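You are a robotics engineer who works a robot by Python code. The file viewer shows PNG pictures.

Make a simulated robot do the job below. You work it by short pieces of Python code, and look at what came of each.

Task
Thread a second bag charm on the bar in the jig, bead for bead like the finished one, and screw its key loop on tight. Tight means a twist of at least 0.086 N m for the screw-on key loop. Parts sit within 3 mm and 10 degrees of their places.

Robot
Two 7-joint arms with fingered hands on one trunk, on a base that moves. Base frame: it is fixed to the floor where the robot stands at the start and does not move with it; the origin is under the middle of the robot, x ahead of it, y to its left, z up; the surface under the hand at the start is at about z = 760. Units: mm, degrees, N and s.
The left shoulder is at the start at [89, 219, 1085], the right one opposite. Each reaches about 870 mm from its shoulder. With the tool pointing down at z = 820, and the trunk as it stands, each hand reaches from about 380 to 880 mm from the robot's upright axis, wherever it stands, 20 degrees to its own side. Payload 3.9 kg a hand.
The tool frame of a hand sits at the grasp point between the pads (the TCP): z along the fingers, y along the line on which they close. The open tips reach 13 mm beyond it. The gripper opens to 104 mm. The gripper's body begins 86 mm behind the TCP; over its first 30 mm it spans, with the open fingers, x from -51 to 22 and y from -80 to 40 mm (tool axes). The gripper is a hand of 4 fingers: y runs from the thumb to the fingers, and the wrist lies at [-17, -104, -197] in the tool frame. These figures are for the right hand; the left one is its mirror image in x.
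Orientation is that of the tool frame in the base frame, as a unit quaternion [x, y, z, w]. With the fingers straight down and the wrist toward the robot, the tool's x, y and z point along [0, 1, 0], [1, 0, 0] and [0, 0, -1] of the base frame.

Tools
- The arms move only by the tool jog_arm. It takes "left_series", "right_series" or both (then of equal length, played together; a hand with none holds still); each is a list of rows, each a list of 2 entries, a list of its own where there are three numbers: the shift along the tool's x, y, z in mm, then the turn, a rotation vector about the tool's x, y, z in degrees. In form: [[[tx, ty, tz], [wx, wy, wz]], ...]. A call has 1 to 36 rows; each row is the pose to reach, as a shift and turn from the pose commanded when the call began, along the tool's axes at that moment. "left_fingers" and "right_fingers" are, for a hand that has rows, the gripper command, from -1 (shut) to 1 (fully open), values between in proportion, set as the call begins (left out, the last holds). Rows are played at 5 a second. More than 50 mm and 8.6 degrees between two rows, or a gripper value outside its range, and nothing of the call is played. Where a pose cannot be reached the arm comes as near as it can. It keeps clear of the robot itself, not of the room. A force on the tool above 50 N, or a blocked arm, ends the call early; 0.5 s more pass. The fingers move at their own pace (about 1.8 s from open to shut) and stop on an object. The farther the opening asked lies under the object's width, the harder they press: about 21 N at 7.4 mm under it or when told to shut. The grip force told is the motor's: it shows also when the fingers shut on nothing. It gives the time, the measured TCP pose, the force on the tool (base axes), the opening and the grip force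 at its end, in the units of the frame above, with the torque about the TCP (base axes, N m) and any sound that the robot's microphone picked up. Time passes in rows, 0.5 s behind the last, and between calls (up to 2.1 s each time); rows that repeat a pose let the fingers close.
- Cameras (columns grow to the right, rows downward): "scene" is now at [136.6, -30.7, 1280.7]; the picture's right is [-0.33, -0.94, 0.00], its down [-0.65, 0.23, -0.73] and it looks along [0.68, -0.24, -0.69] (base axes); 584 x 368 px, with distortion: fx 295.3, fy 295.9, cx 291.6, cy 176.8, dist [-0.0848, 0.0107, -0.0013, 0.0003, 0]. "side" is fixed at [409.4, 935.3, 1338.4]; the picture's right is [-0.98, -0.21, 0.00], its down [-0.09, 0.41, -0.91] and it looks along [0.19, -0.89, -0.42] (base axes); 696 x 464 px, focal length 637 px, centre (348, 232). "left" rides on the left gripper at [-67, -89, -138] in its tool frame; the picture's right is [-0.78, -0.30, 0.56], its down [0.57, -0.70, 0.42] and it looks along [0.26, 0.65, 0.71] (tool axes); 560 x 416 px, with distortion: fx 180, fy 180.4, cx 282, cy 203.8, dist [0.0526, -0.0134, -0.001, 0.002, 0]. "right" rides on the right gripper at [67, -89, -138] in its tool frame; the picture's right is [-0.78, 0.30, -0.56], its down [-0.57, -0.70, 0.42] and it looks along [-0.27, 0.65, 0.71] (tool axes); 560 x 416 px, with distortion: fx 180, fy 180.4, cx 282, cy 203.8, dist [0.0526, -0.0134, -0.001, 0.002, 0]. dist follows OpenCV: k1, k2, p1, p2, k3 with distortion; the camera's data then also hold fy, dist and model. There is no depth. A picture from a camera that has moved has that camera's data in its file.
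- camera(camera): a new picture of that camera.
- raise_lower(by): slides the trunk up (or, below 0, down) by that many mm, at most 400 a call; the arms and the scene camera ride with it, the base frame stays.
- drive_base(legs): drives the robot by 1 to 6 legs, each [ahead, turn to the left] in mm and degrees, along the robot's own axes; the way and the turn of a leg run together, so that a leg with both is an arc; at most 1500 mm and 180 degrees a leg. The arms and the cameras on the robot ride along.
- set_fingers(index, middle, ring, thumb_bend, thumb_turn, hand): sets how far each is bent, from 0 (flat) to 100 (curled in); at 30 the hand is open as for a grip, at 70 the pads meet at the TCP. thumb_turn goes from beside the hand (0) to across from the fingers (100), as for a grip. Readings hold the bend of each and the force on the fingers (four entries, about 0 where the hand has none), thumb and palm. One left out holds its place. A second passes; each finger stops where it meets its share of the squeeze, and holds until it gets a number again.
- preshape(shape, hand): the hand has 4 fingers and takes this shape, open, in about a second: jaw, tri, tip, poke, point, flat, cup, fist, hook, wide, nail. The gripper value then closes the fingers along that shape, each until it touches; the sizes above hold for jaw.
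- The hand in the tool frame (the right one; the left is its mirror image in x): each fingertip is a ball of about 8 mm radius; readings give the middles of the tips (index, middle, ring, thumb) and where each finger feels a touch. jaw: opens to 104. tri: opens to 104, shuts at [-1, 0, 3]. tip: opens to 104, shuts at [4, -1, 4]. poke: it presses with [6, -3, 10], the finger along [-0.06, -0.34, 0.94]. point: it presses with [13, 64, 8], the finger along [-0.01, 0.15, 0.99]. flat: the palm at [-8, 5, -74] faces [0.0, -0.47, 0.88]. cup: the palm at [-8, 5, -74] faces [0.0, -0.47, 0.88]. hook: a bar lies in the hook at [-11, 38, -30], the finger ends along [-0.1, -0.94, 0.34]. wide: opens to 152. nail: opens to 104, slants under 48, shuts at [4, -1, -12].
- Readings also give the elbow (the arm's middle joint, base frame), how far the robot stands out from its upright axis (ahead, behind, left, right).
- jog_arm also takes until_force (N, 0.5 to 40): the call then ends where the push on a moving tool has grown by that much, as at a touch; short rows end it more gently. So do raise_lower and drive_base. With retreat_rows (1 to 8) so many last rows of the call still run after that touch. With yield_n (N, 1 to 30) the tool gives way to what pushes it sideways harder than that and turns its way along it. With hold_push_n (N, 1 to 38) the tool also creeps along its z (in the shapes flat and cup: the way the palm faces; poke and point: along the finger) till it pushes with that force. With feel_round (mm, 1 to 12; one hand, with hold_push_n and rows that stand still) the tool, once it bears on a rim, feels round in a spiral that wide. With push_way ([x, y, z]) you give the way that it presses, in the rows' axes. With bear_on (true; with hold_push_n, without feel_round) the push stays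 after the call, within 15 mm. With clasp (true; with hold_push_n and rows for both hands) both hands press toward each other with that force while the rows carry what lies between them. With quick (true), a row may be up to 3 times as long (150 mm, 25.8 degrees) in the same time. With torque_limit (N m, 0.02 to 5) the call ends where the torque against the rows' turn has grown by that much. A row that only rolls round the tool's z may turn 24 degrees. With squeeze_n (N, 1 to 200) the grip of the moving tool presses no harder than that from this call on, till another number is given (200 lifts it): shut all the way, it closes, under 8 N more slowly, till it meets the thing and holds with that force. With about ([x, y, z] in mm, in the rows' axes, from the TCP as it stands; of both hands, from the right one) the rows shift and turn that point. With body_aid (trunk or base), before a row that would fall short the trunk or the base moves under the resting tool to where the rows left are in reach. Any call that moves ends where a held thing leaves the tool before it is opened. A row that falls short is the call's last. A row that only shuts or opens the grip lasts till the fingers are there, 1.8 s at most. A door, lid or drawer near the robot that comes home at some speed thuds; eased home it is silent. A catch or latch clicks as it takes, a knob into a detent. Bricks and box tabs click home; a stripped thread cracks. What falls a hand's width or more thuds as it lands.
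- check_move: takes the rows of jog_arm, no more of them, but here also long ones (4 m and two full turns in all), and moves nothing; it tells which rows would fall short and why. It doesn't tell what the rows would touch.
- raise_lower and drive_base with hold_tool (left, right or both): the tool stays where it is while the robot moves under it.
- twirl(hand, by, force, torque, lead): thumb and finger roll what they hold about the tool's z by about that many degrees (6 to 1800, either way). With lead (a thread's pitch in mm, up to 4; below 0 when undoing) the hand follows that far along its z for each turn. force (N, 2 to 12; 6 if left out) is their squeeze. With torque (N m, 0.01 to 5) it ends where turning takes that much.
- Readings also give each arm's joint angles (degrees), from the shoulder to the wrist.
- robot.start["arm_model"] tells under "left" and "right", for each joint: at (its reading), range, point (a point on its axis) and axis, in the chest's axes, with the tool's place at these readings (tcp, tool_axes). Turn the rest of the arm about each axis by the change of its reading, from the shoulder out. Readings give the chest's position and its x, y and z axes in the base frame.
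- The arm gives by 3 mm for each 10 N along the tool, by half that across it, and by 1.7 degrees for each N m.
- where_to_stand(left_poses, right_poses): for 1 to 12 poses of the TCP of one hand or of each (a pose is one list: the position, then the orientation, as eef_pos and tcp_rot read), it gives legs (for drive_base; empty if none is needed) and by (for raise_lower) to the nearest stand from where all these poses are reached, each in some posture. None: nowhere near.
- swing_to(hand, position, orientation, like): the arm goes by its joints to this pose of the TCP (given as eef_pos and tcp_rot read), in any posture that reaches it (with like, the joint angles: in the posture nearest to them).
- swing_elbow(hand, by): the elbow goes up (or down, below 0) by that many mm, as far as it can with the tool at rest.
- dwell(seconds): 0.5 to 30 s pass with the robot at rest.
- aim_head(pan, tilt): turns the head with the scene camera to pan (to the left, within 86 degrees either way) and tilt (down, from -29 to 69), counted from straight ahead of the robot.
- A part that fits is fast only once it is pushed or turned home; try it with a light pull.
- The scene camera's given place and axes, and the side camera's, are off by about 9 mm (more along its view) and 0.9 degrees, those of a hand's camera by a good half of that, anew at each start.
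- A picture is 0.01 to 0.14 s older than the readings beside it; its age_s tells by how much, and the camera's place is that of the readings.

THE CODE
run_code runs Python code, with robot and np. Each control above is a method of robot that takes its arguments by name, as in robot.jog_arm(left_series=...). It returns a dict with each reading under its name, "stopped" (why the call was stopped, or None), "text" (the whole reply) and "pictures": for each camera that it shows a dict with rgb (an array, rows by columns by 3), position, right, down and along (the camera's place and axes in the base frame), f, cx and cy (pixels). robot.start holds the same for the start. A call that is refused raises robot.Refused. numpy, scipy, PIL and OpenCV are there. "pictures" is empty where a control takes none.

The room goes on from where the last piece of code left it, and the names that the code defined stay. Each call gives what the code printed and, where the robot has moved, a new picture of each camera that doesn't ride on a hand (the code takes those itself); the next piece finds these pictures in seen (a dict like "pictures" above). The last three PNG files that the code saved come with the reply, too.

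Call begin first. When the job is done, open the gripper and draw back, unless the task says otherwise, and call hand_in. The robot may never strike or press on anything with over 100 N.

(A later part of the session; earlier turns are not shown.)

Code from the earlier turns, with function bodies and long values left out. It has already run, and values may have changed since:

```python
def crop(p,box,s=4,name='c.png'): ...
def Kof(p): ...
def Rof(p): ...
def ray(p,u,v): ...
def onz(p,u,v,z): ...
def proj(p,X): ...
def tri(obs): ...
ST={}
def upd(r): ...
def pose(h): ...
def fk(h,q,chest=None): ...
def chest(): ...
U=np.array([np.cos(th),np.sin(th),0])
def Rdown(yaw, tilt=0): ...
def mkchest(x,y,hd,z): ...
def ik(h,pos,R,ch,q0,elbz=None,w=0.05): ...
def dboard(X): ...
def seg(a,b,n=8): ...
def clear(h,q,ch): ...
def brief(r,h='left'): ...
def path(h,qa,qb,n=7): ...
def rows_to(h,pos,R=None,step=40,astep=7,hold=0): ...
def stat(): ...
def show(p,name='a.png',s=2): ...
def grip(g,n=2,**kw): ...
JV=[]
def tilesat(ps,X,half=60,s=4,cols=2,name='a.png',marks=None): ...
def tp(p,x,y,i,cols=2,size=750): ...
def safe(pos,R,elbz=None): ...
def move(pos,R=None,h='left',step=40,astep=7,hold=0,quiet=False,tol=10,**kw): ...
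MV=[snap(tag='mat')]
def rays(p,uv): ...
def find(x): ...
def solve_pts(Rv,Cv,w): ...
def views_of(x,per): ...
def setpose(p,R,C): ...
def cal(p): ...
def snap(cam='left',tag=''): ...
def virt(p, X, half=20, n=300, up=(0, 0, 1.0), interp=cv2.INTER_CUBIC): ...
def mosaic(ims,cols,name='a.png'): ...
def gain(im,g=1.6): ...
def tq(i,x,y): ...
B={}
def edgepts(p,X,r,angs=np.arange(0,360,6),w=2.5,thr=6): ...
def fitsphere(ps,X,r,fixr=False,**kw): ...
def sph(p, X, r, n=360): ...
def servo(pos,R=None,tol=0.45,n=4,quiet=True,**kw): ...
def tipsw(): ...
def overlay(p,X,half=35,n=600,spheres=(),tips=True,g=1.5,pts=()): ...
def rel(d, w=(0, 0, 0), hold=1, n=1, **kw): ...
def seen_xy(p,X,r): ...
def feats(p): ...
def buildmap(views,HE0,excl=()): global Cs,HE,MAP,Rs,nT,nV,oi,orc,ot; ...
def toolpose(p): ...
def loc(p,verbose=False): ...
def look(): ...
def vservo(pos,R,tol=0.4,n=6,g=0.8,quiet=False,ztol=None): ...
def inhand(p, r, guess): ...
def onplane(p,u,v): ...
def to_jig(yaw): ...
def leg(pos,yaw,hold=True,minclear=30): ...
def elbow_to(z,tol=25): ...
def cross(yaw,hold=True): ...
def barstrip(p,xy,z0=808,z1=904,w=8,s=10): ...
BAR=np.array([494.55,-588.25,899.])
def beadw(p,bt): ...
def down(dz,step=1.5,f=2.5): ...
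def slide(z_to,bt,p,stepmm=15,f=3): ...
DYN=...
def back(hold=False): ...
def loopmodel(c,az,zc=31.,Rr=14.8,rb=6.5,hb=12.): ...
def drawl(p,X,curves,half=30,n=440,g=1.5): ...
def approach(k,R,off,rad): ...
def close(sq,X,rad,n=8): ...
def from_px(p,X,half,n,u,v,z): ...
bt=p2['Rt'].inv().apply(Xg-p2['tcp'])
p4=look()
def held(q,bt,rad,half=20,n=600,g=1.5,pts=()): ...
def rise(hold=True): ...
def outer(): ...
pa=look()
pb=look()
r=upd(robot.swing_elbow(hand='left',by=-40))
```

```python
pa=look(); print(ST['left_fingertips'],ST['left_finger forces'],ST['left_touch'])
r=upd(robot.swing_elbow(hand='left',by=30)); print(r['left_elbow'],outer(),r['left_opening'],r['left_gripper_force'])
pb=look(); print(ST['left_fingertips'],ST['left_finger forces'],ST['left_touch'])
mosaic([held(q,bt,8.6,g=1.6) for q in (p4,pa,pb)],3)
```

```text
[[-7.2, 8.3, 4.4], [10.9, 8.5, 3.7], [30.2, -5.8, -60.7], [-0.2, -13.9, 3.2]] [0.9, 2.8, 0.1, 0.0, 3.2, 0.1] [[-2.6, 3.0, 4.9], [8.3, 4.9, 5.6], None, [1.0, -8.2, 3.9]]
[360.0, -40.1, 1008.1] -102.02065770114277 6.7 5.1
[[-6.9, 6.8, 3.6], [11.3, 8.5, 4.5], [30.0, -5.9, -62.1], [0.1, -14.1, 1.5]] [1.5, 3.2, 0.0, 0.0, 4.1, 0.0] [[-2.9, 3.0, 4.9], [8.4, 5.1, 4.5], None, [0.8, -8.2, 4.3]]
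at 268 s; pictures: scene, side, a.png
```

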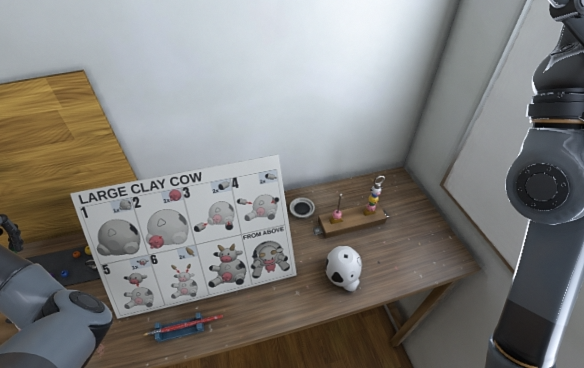

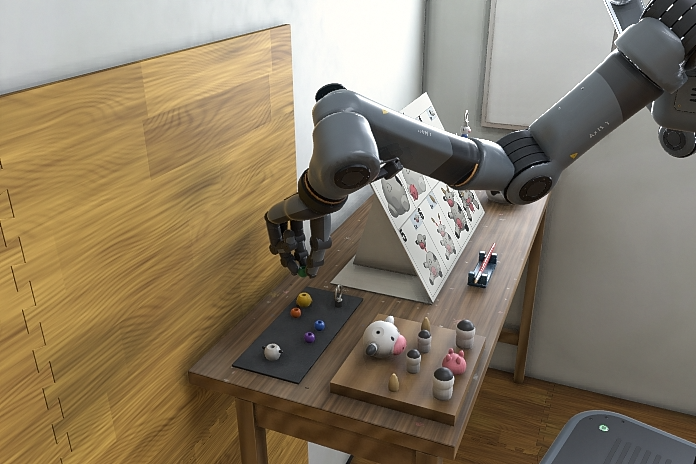

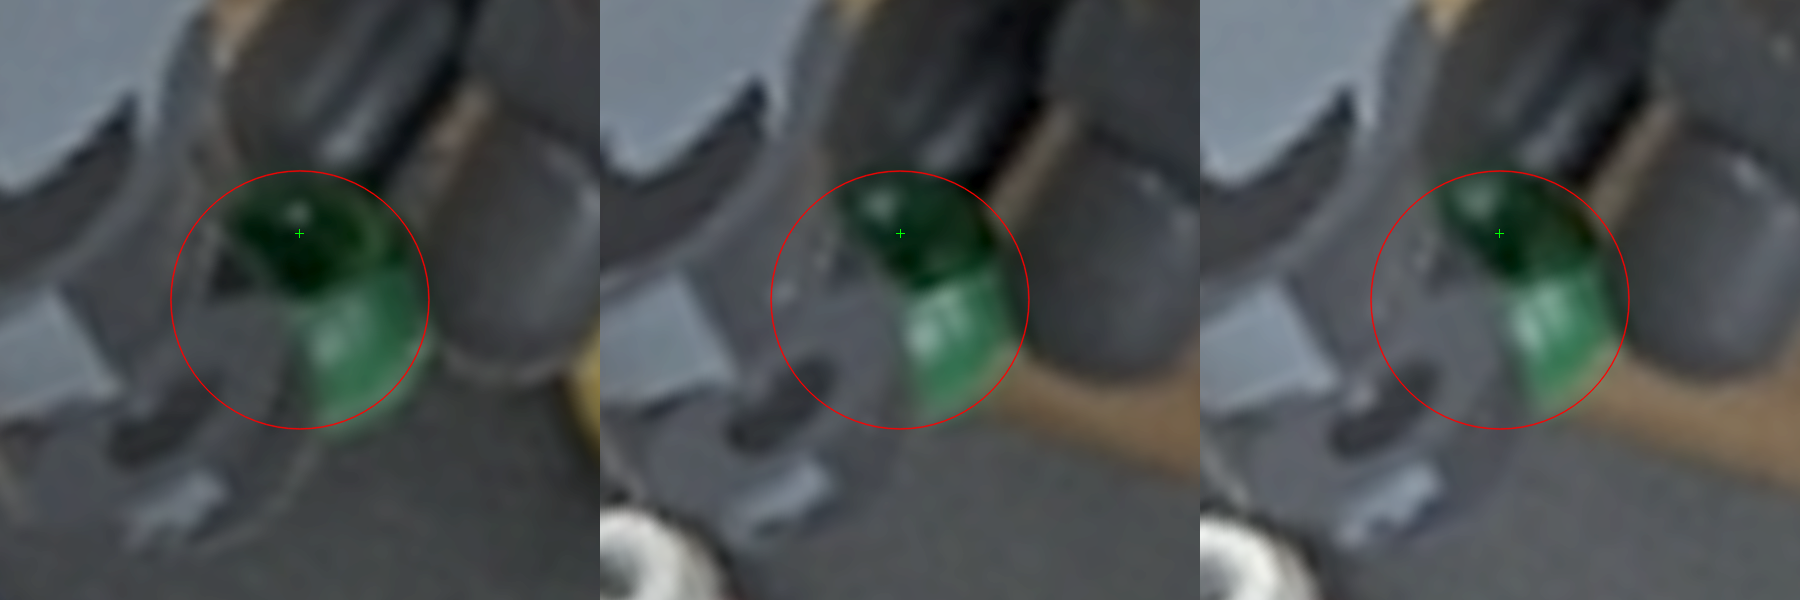

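```python
r=upd(robot.swing_elbow(hand='left',by=-45)); print(r['left_elbow'],outer())
bt=bt+np.array([1.0,0.3,-0.8])
R=Rdown(-32)
leg((705,139,810),-32); print(outer())
p=vservo(np.array([707,139,771.8+4])-R.apply(bt),R,tol=1.0); stat(); print(outer())
r=rel([0,0,-7],n=9,hold=0,until_force=1.5); brief(r); print(r['left_finger forces'])
pa=look(); print(beadw(pa,bt))
r=upd(robot.dwell(seconds=0.6)); print(r['left_mean force'])
r=grip(-0.42,4); pb=look()
r=rel([0,0,40],n=5); pc=look()
X=seen_xy(pb,np.r_[beadw(pa,bt)[:2],771.8],8.4); print(X)
mosaic([overlay(q,X,20,spheres=[(X,8.6)],tips=False) for q in (pa,pb,pc)],3)
```

```text
[335.9, -2.4, 989.3] -59.7856022570818
[706.0, 139.6, 811.2] 6.8 5.2 [341.0, 4.3, 994.7] [26.2, 20.2, 56.8] 106
-45.8658834334559
vservo 1 nin 48 err [ 0.99 -0.66  0.36] [ 0.04 -0.01  0.05] F [0.4, -0.4, -0.3] ff [1.6, 3.2, 0.0, 0.0, 4.2, 0.1]
q [25.4, 20.0, 56.5, 66.9, 22.7, -78.5, -60.0] elb [337.9, 7.6, 993.1] chest z 1220.9 {'upper': 173, 'fore': 101, 'wrist': 169, 'cam': 128, 'hand': 192}
-42.50919355147058
t 273.5 stop stopped in row 7 (left hand): the force on the tool changed by as much as was asked; the commanded pose now lies on the row's line, as far along as the tool got | pos [706.5, 136.6, 777.7] F [0.6, -0.2, 0.7] T [-0.02, 0.0, -0.01] open 5.6 grip 3.7
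[1.1, 3.0, 0.0, 0.0, 3.2, 0.0]
[706.92 140.55 772.77]
[-0.26, -0.07, 0.91]
[706.54 140.48 771.8 ]
at 278 s; pictures: scene, side, a.png
```

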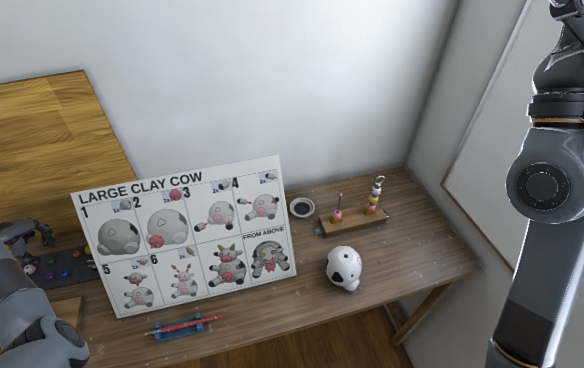

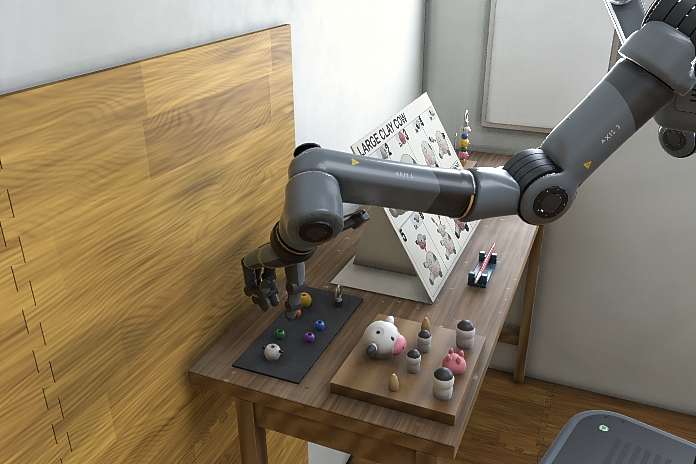

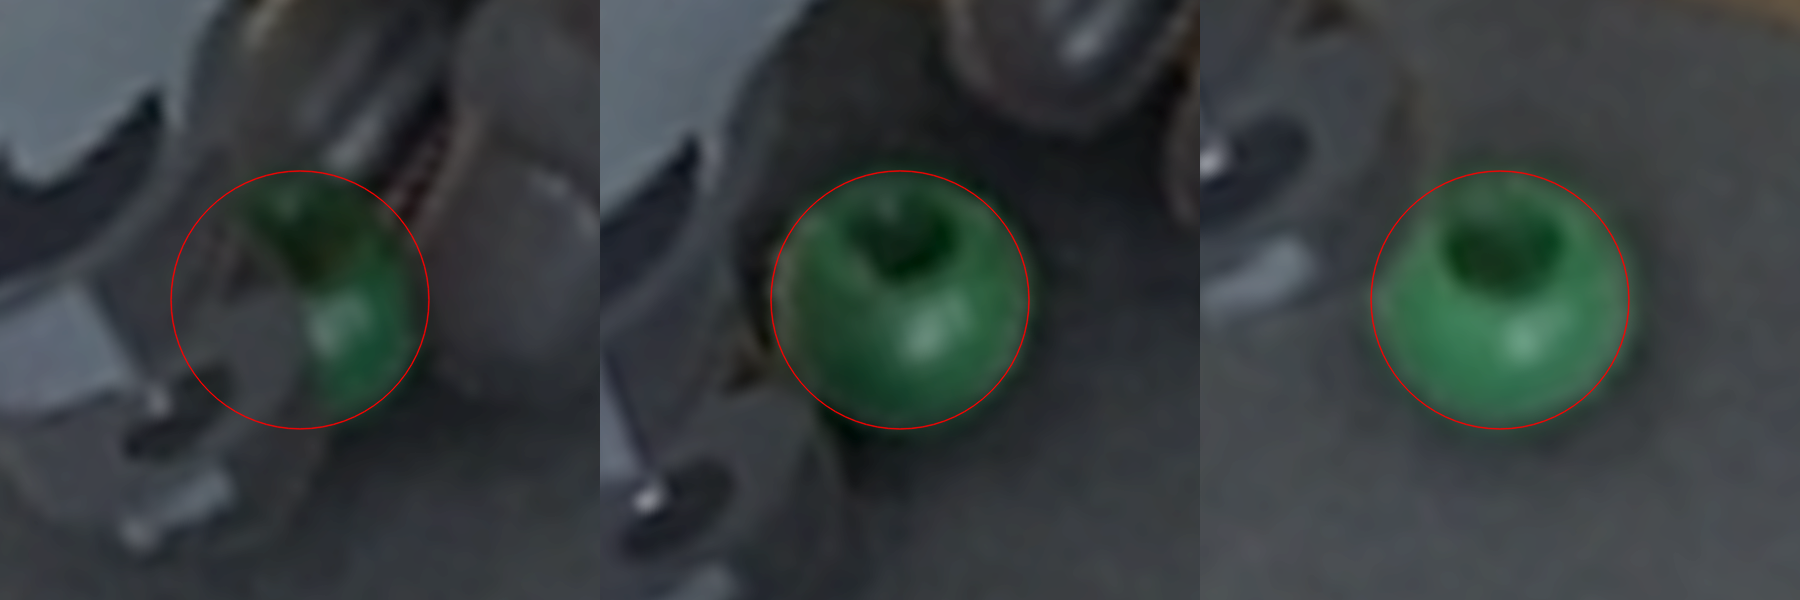

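```python
B['green']=X.copy()
leg((640,220,950),-28,False); print(outer())
q,e=ik('left',np.array([620,240,950.]),Rdown(-28),chest(),np.array([-18,60,25,97,75,-60,-20.]),elbz=1080); print(q,e)
r=upd(robot.swing_to(hand='left',position=[620,240,950],orientation=Rdown(-28).as_quat().tolist(),like=q.tolist())); brief(r); stat(); print(outer())
```

```text
[639.9, 219.9, 950.1] 29.4 0.0 [342.5, 45.0, 1005.5] [24.1, 27.2, 63.8] 177
-50.705696945380666
[-22.55  54.9   41.87  95.13  76.03 -73.84 -27.82] 0.00017228278554385796
t 281.3 stop None | pos [620.3, 239.9, 949.2] F [-0.4, 0.0, -0.4] T [0.0, 0.02, -0.01] open 29.4 grip 0.1
q [-21.7, 54.3, 42.1, 95.0, 75.2, -74.5, -28.1] elb [199.0, 214.6, 1078.3] chest z 1221.2 {'upper': 398, 'fore': 321, 'wrist': 254, 'cam': 264, 'hand': 233}
154.37503838508133
at 281 s; pictures: scene, side
```

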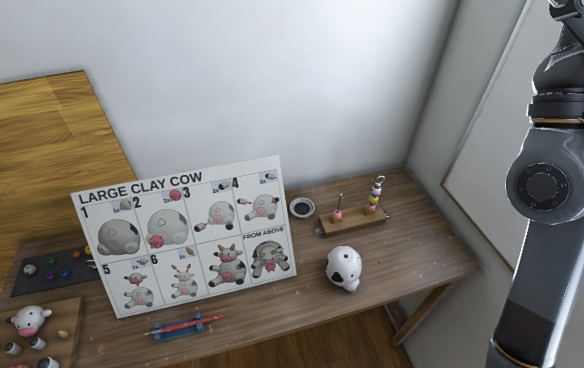

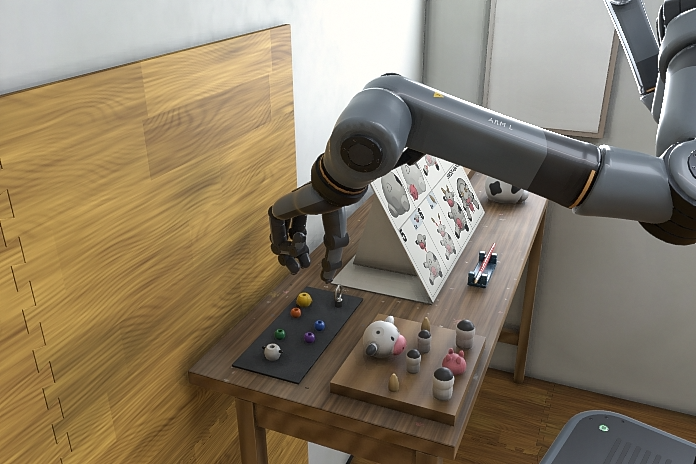

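```python
DYN.append(B['green'])
def elbow_to(z,tol=25):
    d=z-ST['left_elbow'][2]
    if abs(d)>tol:
        r=upd(robot.swing_elbow(hand='left',by=float(d))); print(' elbow',r['left_elbow'],r['stopped'],round(outer()))
        if outer()<40: raise RuntimeError('elbow inner')
def rise(hold=True):
    leg((660,150,930),-32,hold); leg((650,150,1095),-28,hold)
    if ST['left_elbow'][2]>1140: elbow_to(1090)
leg(B['green']+[0,0,70],-35,False); R=Rdown(-35)
p1,p=approach('green',R,[0.8,-1.8,6.0],8.4)
r=upd(robot.dwell(seconds=0.6)); print(r['left_mean force'],r['left_finger forces'])
if max(r['left_finger forces'])<0.5:
    p2=close(6,B['green'],8.6)
    mosaic([overlay(q,B['green'],20,spheres=[(B['green'],8.6)],tips=False,g=1.8) for q in (p,p2)],2)
```

```text
[707.1, 140.3, 845.8] 29.4 0.1 [282.1, 166.1, 1049.1] [-0.3, 51.9, 16.6] 141
vservo 1 nin 77 err [-0.32  1.04  0.58] [-0.14 -0.07 -0.17] F [0.1, 0.6, -0.3] ff [0.1, 0.0, 0.0, 0.1, 0.1, 0.0]
q [0.7, 50.4, 15.1, 75.9, 67.9, -61.4, -34.8] elb [282.1, 158.2, 1046.8] chest z 1220.9 {'upper': 296, 'fore': 188, 'wrist': 166, 'cam': 138, 'hand': 182}
seen [706.45 140.29 771.8 ] [706.54 140.48 771.8 ]
vservo 4 nin 51 err [-0.78 -0.16 -0.23] [-0.06 -0.02 -0.1 ] F [-0.2, -0.2, 0.1] ff [0.0, 0.0, 0.0, 0.0, 0.1, 0.0]
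vservo 3 nin 51 err [-0.54  0.17 -0.34] [-0.1   0.02 -0.15] F [1.3, -0.1, 0.6] ff [0.0, 0.0, 0.1, 0.0, 0.1, 0.1]
seen [706.73 140.05 771.8 ] [706.54 140.48 771.8 ]
vservo 5 nin 46 err [ 0.21 -0.39  0.69] [-0.04  0.   -0.09] F [-0.2, 0.0, 0.6] ff [0.5, 0.1, 0.0, 0.0, 0.5, 0.1]
q [3.2, 47.7, 12.7, 68.8, 67.9, -57.5, -40.0] elb [291.8, 146.5, 1030.7] chest z 1220.9 {'upper': 280, 'fore': 179, 'wrist': 174, 'cam': 137, 'hand': 197}
in tool [ 0.6  -1.4   5.32] [[-9.3, 22.4, 3.8], [11.0, 22.8, 3.7], [29.7, -6.8, -54.1], [0.1, -23.9, 2.5]]
[0.22, -0.04, 0.64] [0.2, 0.0, 0.1, 0.0, 0.2, 0.1]
t 295.1 stop None | pos [708.1, 137.5, 778.2] F [0.8, -0.5, 1.1] T [0.0, 0.02, 0.0] open 4.5 grip 5.2
[[-7.9, 9.2, 4.0], [10.6, 10.2, 4.3], [29.8, -6.4, -59.8], [-0.1, -13.6, 3.1]] [4.1, 2.5, 0.0, 0.0, 6.5, 0.1] [[-4.0, 5.3, 6.1], [7.2, 6.4, 4.4], None, [1.0, -7.2, 4.4]] [0.08, -0.09, 1.19]
at 295 s; pictures: scene, side, a.png
```

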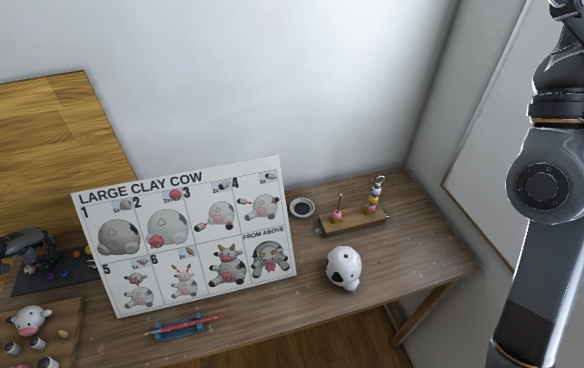

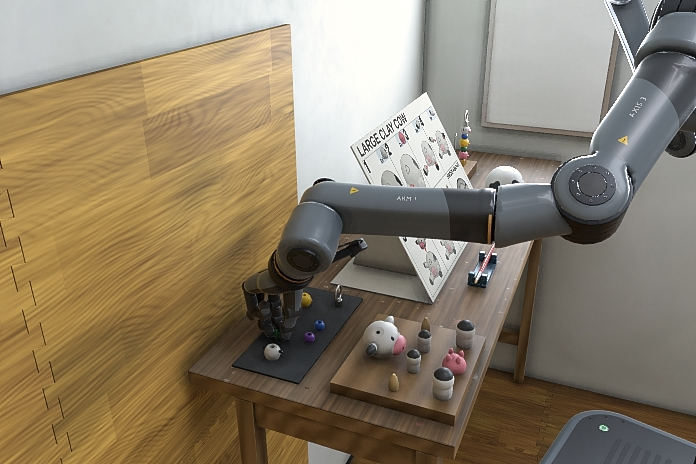

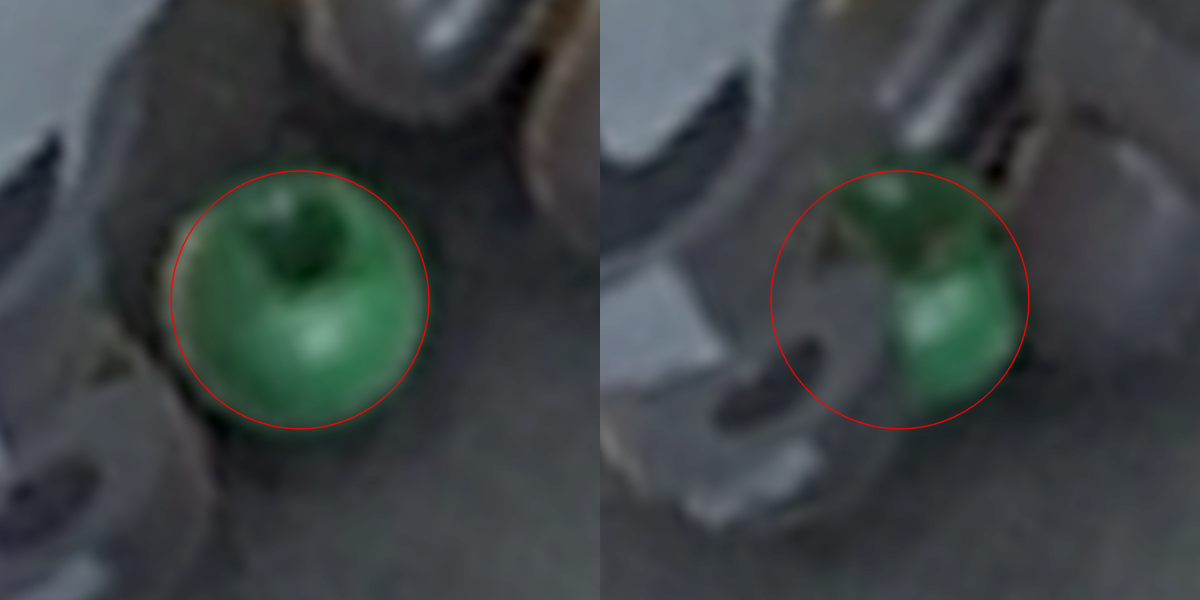

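```python
Xg=from_px(p2,B['green'],20,600,298,285,771.8); bt=p2['Rt'].inv().apply(Xg-p2['tcp']); print(bt)
r=rel([0,0,30],n=5); brief(r); p4=look(); print(r['left_finger forces'])
rise(); print(ST['left_finger forces'])
cross(-35); stat(); p=look(); print(ST['left_fingertips'],ST['left_finger forces'],ST['left_touch'])
mosaic([held(q,bt,8.6,g=1.4) for q in (p2,p4,p)],3)
```

```text
[ 1.52 -0.52  5.75]
t 296.5 stop None | pos [707.5, 138.4, 807.3] F [0.2, 0.2, -0.8] T [-0.01, 0.04, 0.01] open 3.3 grip 6.6
[3.8, 2.6, 0.0, 0.1, 6.2, 0.0]
[660.6, 152.6, 932.1] 2.9 5.8 [233.7, 201.3, 1063.8] [-13.1, 54.3, 29.4] 158
[649.9, 150.0, 1092.2] 2.9 6.5 [259.2, 221.2, 1118.4] [-11.5, 65.5, 42.2] 172
[3.9, 2.7, 0.0, 0.0, 6.2, 0.0]
[642.0, -50.7, 1104.2] 2.9 6.3 [305.8, 202.5, 1144.9] [1.6, 72.5, 17.3] 106
 elbow [323.0, 171.0, 1090.1] None 185
[588.3, -251.8, 1094.0] 3.0 6.4 [397.0, 88.4, 1100.6] [33.7, 54.2, -19.1] 89
[521.1, -481.4, 1096.5] 3.0 6.1 [437.3, -107.3, 1124.5] [62.4, 25.4, -46.3] 91
[492.8, -586.8, 1071.6] 3.0 5.5 [412.2, -182.1, 1142.3] [71.0, 12.1, -53.7] 118
 elbow [439.0, -164.7, 1198.6] None 177
[491.8, -587.2, 971.6] 4.0 4.6 [431.1, -163.7, 1162.2] [74.4, 18.4, -74.3] 85
q [74.4, 18.4, -74.3, 85.3, 39.9, -75.5, 76.0] elb [431.1, -163.7, 1162.2] chest z 1219.8 {'upper': 155, 'fore': 137, 'wrist': 113, 'cam': 209, 'hand': 85}
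[[-7.8, 9.0, 4.3], [11.1, 10.2, 3.8], [29.7, -5.1, -62.5], [-0.1, -13.6, 3.1]] [3.2, 3.2, 0.0, 0.0, 4.9, 0.0] [[-3.8, 5.1, 5.9], [7.8, 5.8, 4.7], None, [0.8, -6.6, 4.9]]
at 310 s; pictures: scene, side, a.png
```

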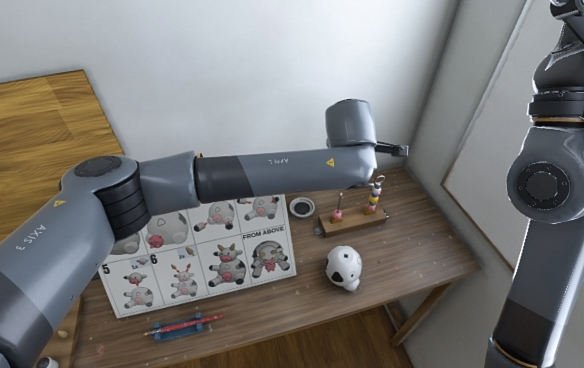

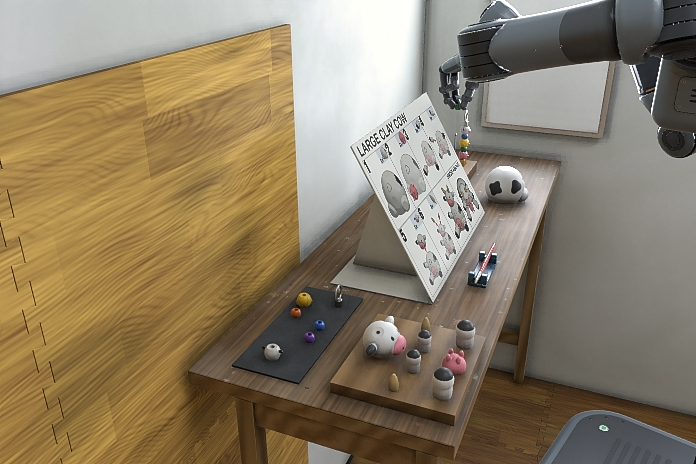

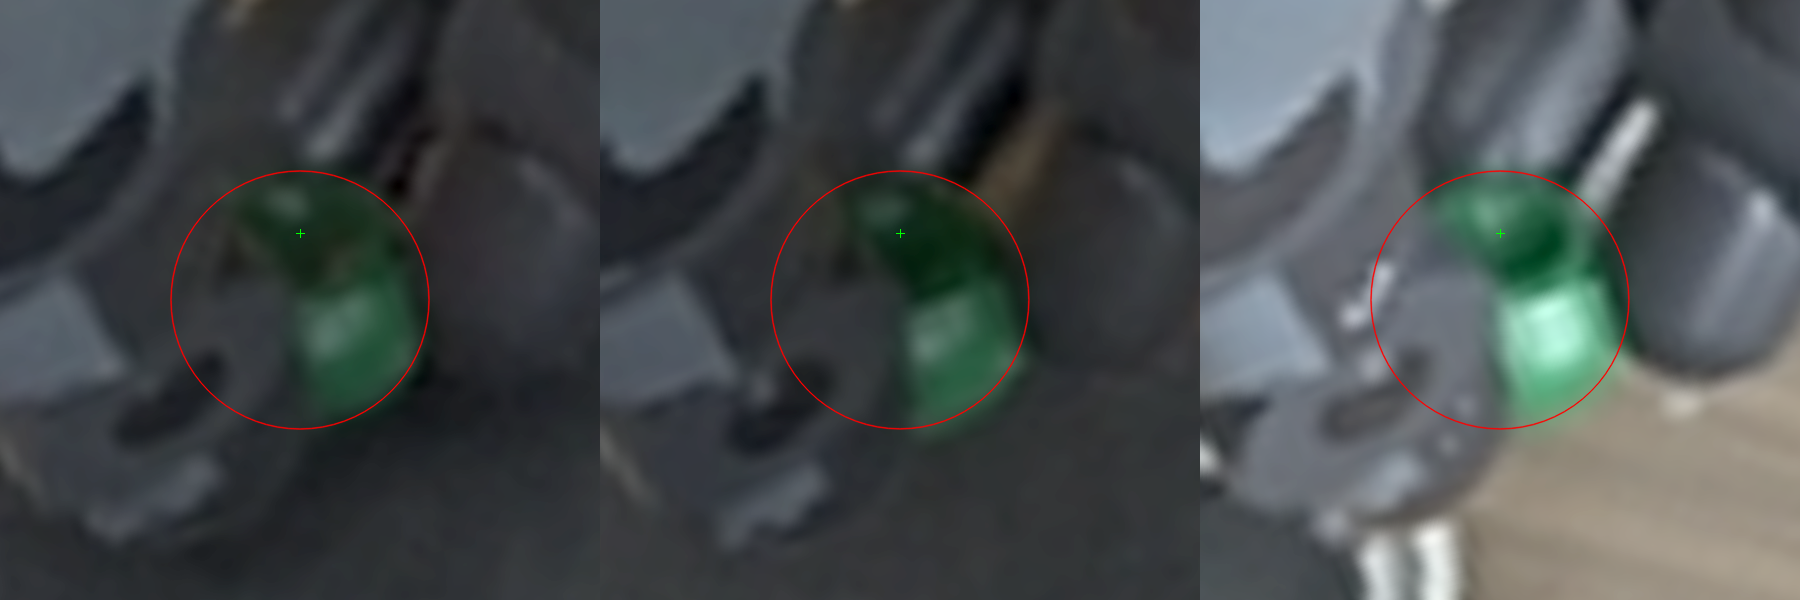

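```python
def rebt(p,bt,u,v,half=20,n=600):
    X=beadw(p,bt); Xn=from_px(p,X,half,n,u,v,X[2]); return p['Rt'].inv().apply(Xn-p['tcp'])
bt=rebt(p,bt,298,296); print(bt); R=Rdown(-35)
p0=vservo(np.r_[BAR[:2],925]-R.apply(bt),R,tol=0.8)
p=vservo(np.r_[BAR[:2],909]-R.apply(bt),R,tol=0.35,ztol=1.0)
p5,st=down(10)
p6=p5
if not st: p6,st=down(12)
mosaic([held(q,bt,8.6,30,440,g=1.25,pts=[BAR]) for q in (p0,p,p5,p6)],4)
```

```text
[ 1.8  -0.37  5.75]
vservo 2 nin 86 err [-0.57 -0.26 -0.08] [-0.2   0.08  0.06] F [0.4, 0.6, -0.1] ff [3.9, 3.0, 0.0, 0.0, 5.3, 0.1]
vservo 4 nin 88 err [0.15 0.01 0.77] [-0.22  0.17  0.05] F [-0.4, -0.4, -0.7] ff [3.8, 3.5, 0.0, 0.0, 6.1, 0.1]
free bead [ 495.1  -588.93  899.13] F [0.2, 0.46, 0.0] ff [3.6, 3.1, 0.1, 0.0, 5.2, 0.1] 76
free bead [ 494.47 -589.42  886.61] F [-0.12, 0.2, -0.14] ff [3.8, 2.6, 0.0, 0.1, 4.9, 0.1] 83
at 320 s; pictures: scene, side, a.png
```

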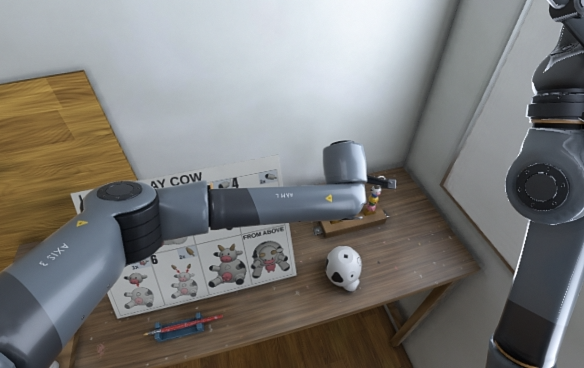

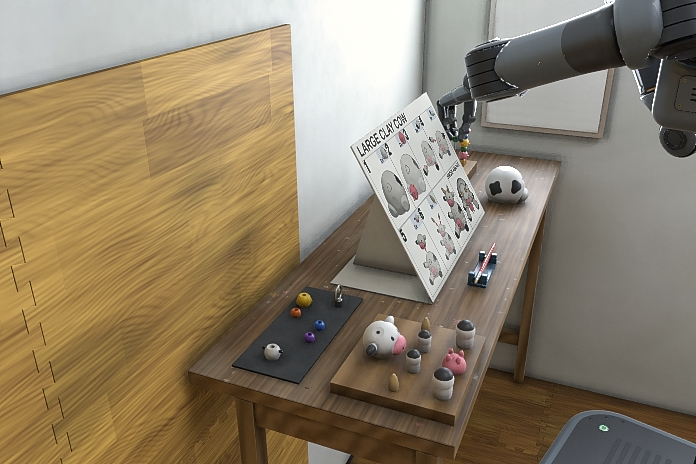

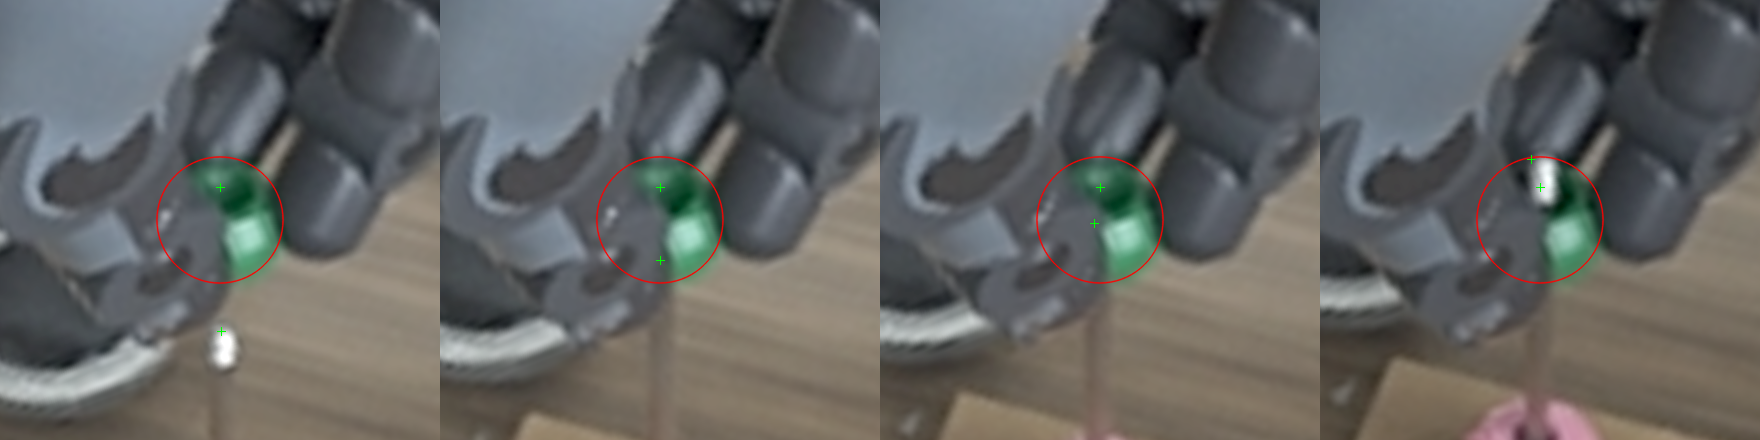

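```python
p,ps=slide(835.5,bt,p6,stepmm=17,f=2.5)
r=grip(-0.4,4); brief(r); pa=look()
r=rel([0,0,50],n=8,until_force=4); brief(r); pb=look()
r=rel([0,0,55],n=6,until_force=4); brief(r); pc=look()
mosaic([overlay(q,np.r_[BAR[:2],845],50,440,tips=False,g=1.25,pts=[BAR]) for q in (p,pa,pb,pc)],4)
mosaic([gain(sph(q,np.r_[BAR[:2],816.2],12.1,720),1.3) for q in (pa,pb)],2,'b.png')
```

```text
free bead [ 494.91 -588.83  869.6 ] F [0.1, 0.07, 0.34] ff [4.4, 3.2, 0.1, 0.0, 6.0, 0.0] 68 clr 72 1122.5
free bead [ 494.68 -588.04  852.76] F [-0.19, -0.18, 0.14] ff [4.5, 3.2, 0.0, 0.1, 6.0, 0.1] 67 clr 73 1111.9
free bead [ 495.13 -587.78  836.44] F [-0.32, 0.13, -0.07] ff [4.5, 3.3, 0.0, 0.0, 6.1, 0.1] 49 clr 72 1103.4
t 328.8 stop None | pos [495.1, -589.7, 843.0] F [-0.6, 0.0, 0.1] T [-0.02, -0.01, 0.0] open 32.9 grip 0.1
t 331.2 stop None | pos [494.0, -589.3, 890.8] F [0.3, 0.6, 0.3] T [-0.01, 0.02, -0.02] open 32.9 grip 0.0
t 334.0 stop None | pos [494.1, -588.4, 945.8] F [-1.1, 0.3, 0.7] T [0.01, 0.04, 0.02] open 32.9 grip 0.2
at 334 s; pictures: scene, side, a.png, b.png
```

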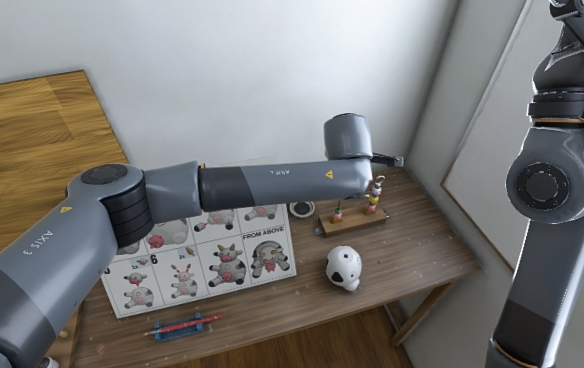

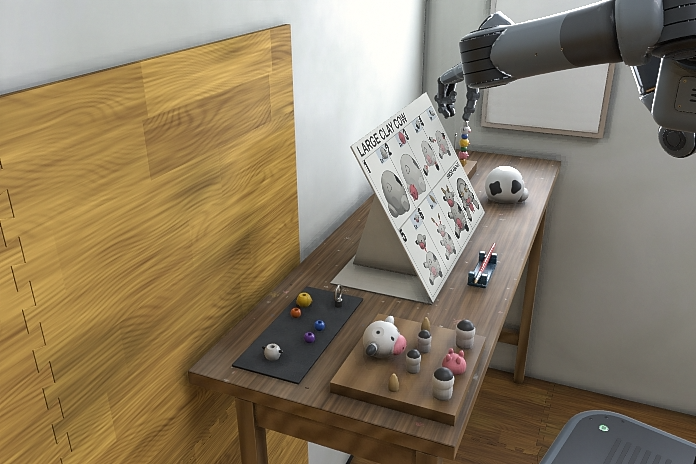

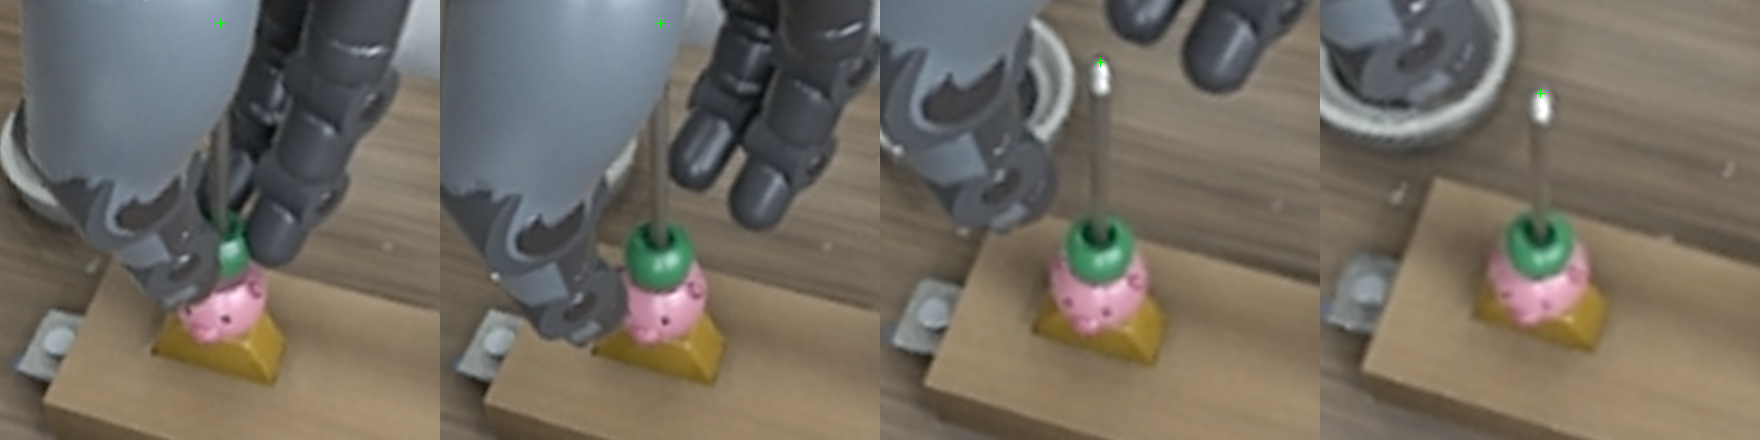

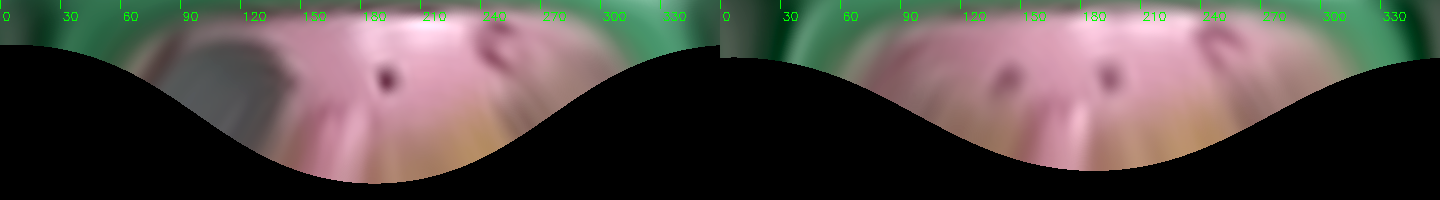

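```python
back()
Xm=np.unique(MAP['X'],axis=0); u=Xm@U
sel=Xm[(u>735)&(u<800)&(Xm[:,2]>790)&(Xm[:,1]>-50)]
print(len(sel),np.percentile(sel@U,[10,25,50,75,90]))
for lo,hi in((-50,100),(100,250),(250,500)):
    s_=sel[(sel[:,1]>lo)&(sel[:,1]<hi)]; print(lo,len(s_),np.median(s_@U),np.median(s_[:,2]))
def handbox(pos,R):
    return np.array([pos+R.apply([x,y,z]) for x in(-25,51) for y in(-69,50) for z in(-129,-50)])
for yaw in (-85,-75,-65,-55): print(yaw,(handbox(B['chick'],Rdown(yaw))@U).max(),safe(B['chick']+[0,0,3],Rdown(yaw),1100)[:2])
```

```text
[490.6, -590.3, 1071.8] 32.9 0.0 [434.0, -173.9, 1204.0] [81.6, 19.7, -66.2] 121
[521.8, -480.5, 1095.5] 32.9 0.0 [463.1, -74.8, 1201.8] [74.5, 38.0, -60.2] 91
[593.3, -246.2, 1097.1] 32.9 0.0 [395.6, 142.9, 1225.6] [49.3, 80.8, -39.7] 95
 elbow [397.3, 89.5, 1098.4] None 207
[634.5, -51.0, 1103.8] 32.9 0.1 [315.1, 173.0, 1091.2] [7.3, 60.3, 18.5] 105
[648.3, 150.8, 1097.4] 32.9 0.0 [276.7, 199.2, 1091.7] [-3.2, 59.3, 42.7] 174
[664.4, 149.1, 930.8] 32.9 0.0 [254.5, 175.1, 1037.2] [-6.6, 48.6, 32.0] 157
117 [768.35 769.55 770.07 770.66 771.2 ]
-50 73 769.9307078748641 975.5154819216282
100 33 770.4515652547346 966.3611760010388
250 11 769.3470282949498 1045.630485388096
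-85 742.1376368295668 (np.float64(0.001997842578192642), np.float64(100.54557923107056))
-75 747.2870776596023 (np.float64(0.0016563322895282629), np.float64(109.95429471513121))
-65 750.3900435099891 (np.float64(0.001360234879546642), np.float64(94.18537529232277))
-55 751.3522523335396 (np.float64(0.0010767403406303716), np.float64(75.12602553803191))
at 346 s; pictures: scene, side
```

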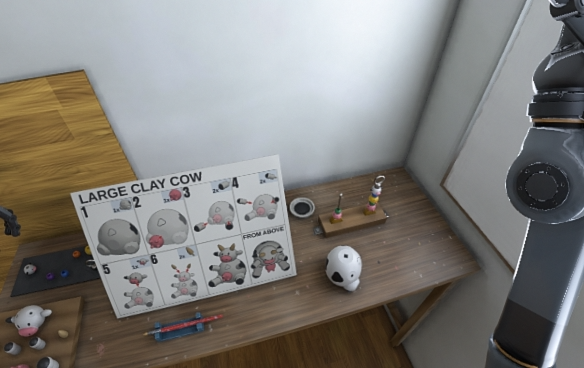

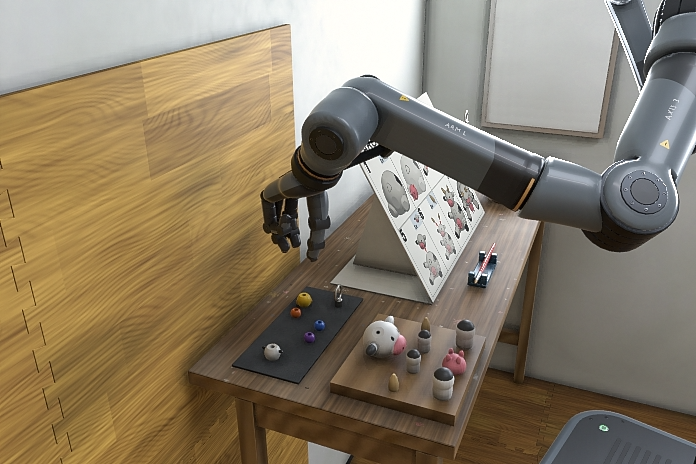

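```python
elbow_to(1085)
r=grip(-0.38,3); print(r['left_opening'],r['left_fingertips'])
R=Rdown(-58)
leg(B['chick']+[0,0,90],-58,False,50); pa=look()
p=vservo(B['chick']+[0,0,40],R,tol=1.5); stat()
def azpts(X,azs,r,el=0): return [X+r*np.array([np.cos(np.radians(a))*np.cos(np.radians(el)),np.sin(np.radians(a))*np.cos(np.radians(el)),np.sin(np.radians(el))]) for a in azs]
mosaic([overlay(q,B['chick'],22,440,tips=False,pts=azpts(B['chick'],(270,285,300),16)) for q in (MV[3],MV[4],pa,p)],4)
mosaic([overlay(q,np.array([477.2,-686.4,849.6]),22,440,tips=False,g=1.25,pts=azpts(np.array([477.2,-686.4,849.6]),(155,170,185),16)) for q in (JV[5],JV[6],JV[9],JV[12])],4,'b.png')
```

```text
elbow [238.6, 211.2, 1080.9] None 165
32.9 [[-9.3, 23.9, 3.8], [11.3, 24.1, 4.0], [29.9, -6.5, -54.0], [-0.1, -25.3, 2.8]]
[694.2, 37.1, 865.3] 32.9 0.0 [300.2, 164.0, 1059.5] [4.0, 54.9, 7.7] 77
vservo 1 nin 34 err [-0.78  1.39 -0.41] [-0.06  0.29  0.12] F [0.5, 0.0, 0.4] ff [0.0, 0.1, 0.0, 0.0, 0.0, 0.0]
q [5.9, 51.4, 4.5, 78.4, 77.1, -65.4, -48.8] elb [306.6, 150.0, 1046.3] chest z 1220.9 {'upper': 277, 'fore': 120, 'wrist': 91, 'cam': 81, 'hand': 108}
at 351 s; pictures: scene, side, a.png, b.png
```

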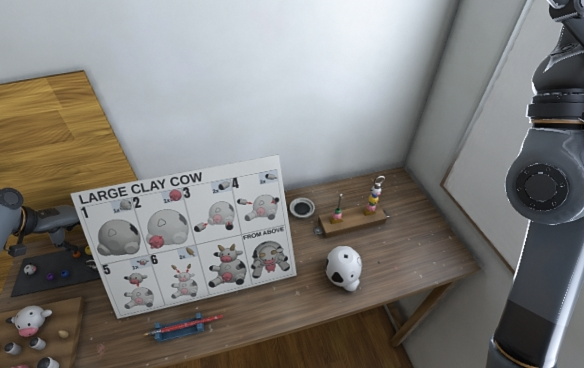

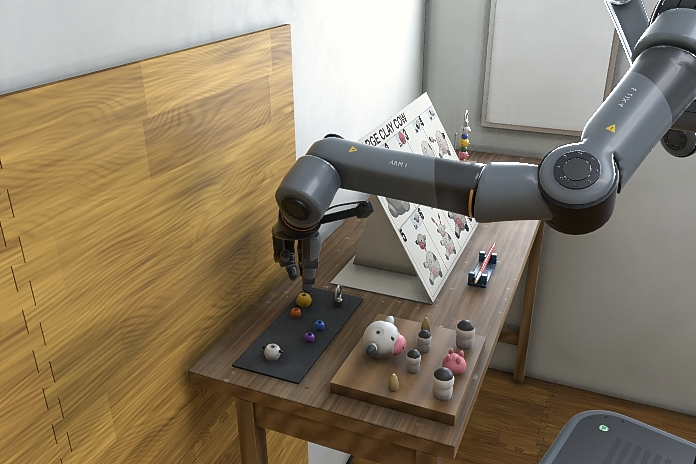

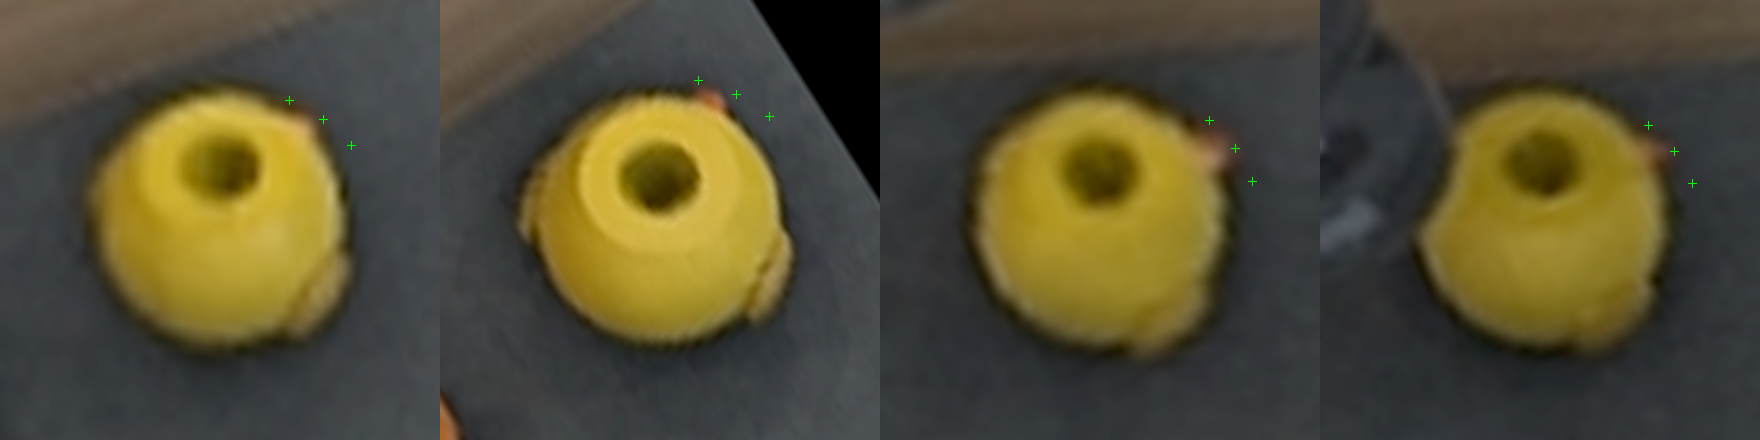

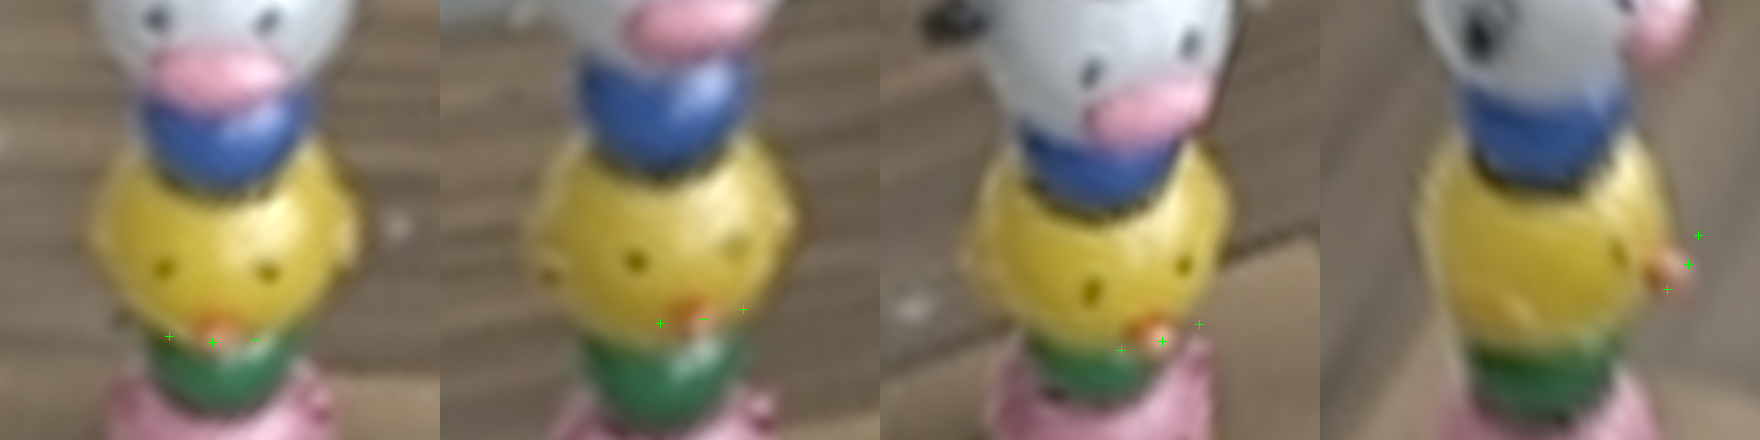

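```python
R=Rdown(-60); B['chick'][2]=775.1
p1,p=approach('chick',R,[1.3,-1.0,3.2],12.1)
r=upd(robot.dwell(seconds=0.6)); print(r['left_mean force'],r['left_finger forces'])
if max(r['left_finger forces'])<0.5:
    p2=close(6,B['chick'],12.1)
    X=seen_xy(p2,B['chick'],12.1); bt=p2['Rt'].inv().apply(X-p2['tcp']); print(bt)
    mosaic([overlay(q,B['chick'],40,spheres=[(B['chick'],12.1),(B['orange'],8.5)],tips=False,g=1.6) for q in (p1,p,p2)],3)
```

```text
vservo 1 nin 30 err [ 0.54 -0.18  0.02] [ 0.33  0.03 -0.05] F [0.1, -0.3, -0.4] ff [0.1, 0.0, 0.1, 0.1, 0.0, 0.0]
q [6.0, 52.0, 5.2, 78.7, 78.7, -67.2, -50.3] elb [304.0, 153.0, 1050.4] chest z 1220.9 {'upper': 278, 'fore': 123, 'wrist': 89, 'cam': 86, 'hand': 100}
seen [697.3  37.9 775.1] [697.18  38.3  775.1 ]
vservo 3 nin 26 err [-0.16  0.34 -0.19] [ 0.42  0.01 -0.08] F [0.1, 0.2, -0.7] ff [0.0, 0.1, 0.0, 0.0, 0.1, 0.0]
vservo 3 nin 29 err [-0.12 -0.26 -0.53] [-0.14  0.22 -0.03] F [-0.1, -0.5, 0.1] ff [0.0, 0.0, 0.0, 0.1, 0.0, 0.1]
seen [697.64  38.19 775.1 ] [697.18  38.3  775.1 ]
vservo 1 nin 23 err [-0.38  0.28 -0.03] [-0.13  0.26 -0.1 ] F [0.7, 0.3, 0.2] ff [0.0, 0.0, 0.1, 0.1, 0.0, 0.1]
q [8.3, 48.8, 2.4, 72.0, 77.4, -63.8, -55.1] elb [313.9, 133.1, 1036.6] chest z 1220.9 {'upper': 261, 'fore': 116, 'wrist': 102, 'cam': 82, 'hand': 123}
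in tool [ 1.1  -1.43  3.23] [[-9.3, 23.9, 3.8], [11.3, 24.1, 4.0], [29.9, -6.5, -54.0], [-0.1, -25.3, 2.8]]
[0.07, 0.11, -0.09] [0.0, 0.1, 0.0, 0.0, 0.1, 0.0]
t 360.3 stop None | pos [697.4, 36.2, 778.1] F [-0.1, -0.3, 1.1] T [0.01, 0.01, -0.02] open 16.7 grip 5.9
[[-7.5, 12.3, 3.7], [10.9, 14.2, 4.6], [29.9, -4.6, -62.7], [0.4, -18.8, 1.6]] [1.5, 3.4, 0.1, 0.0, 4.9, 0.1] [[-5.1, 7.4, 3.4], [8.7, 8.1, 4.2], None, [1.8, -13.8, 3.2]] [-0.07, -0.04, 0.36]
[ 2.27 -1.57  3.19]
at 360 s; pictures: scene, side, a.png
```

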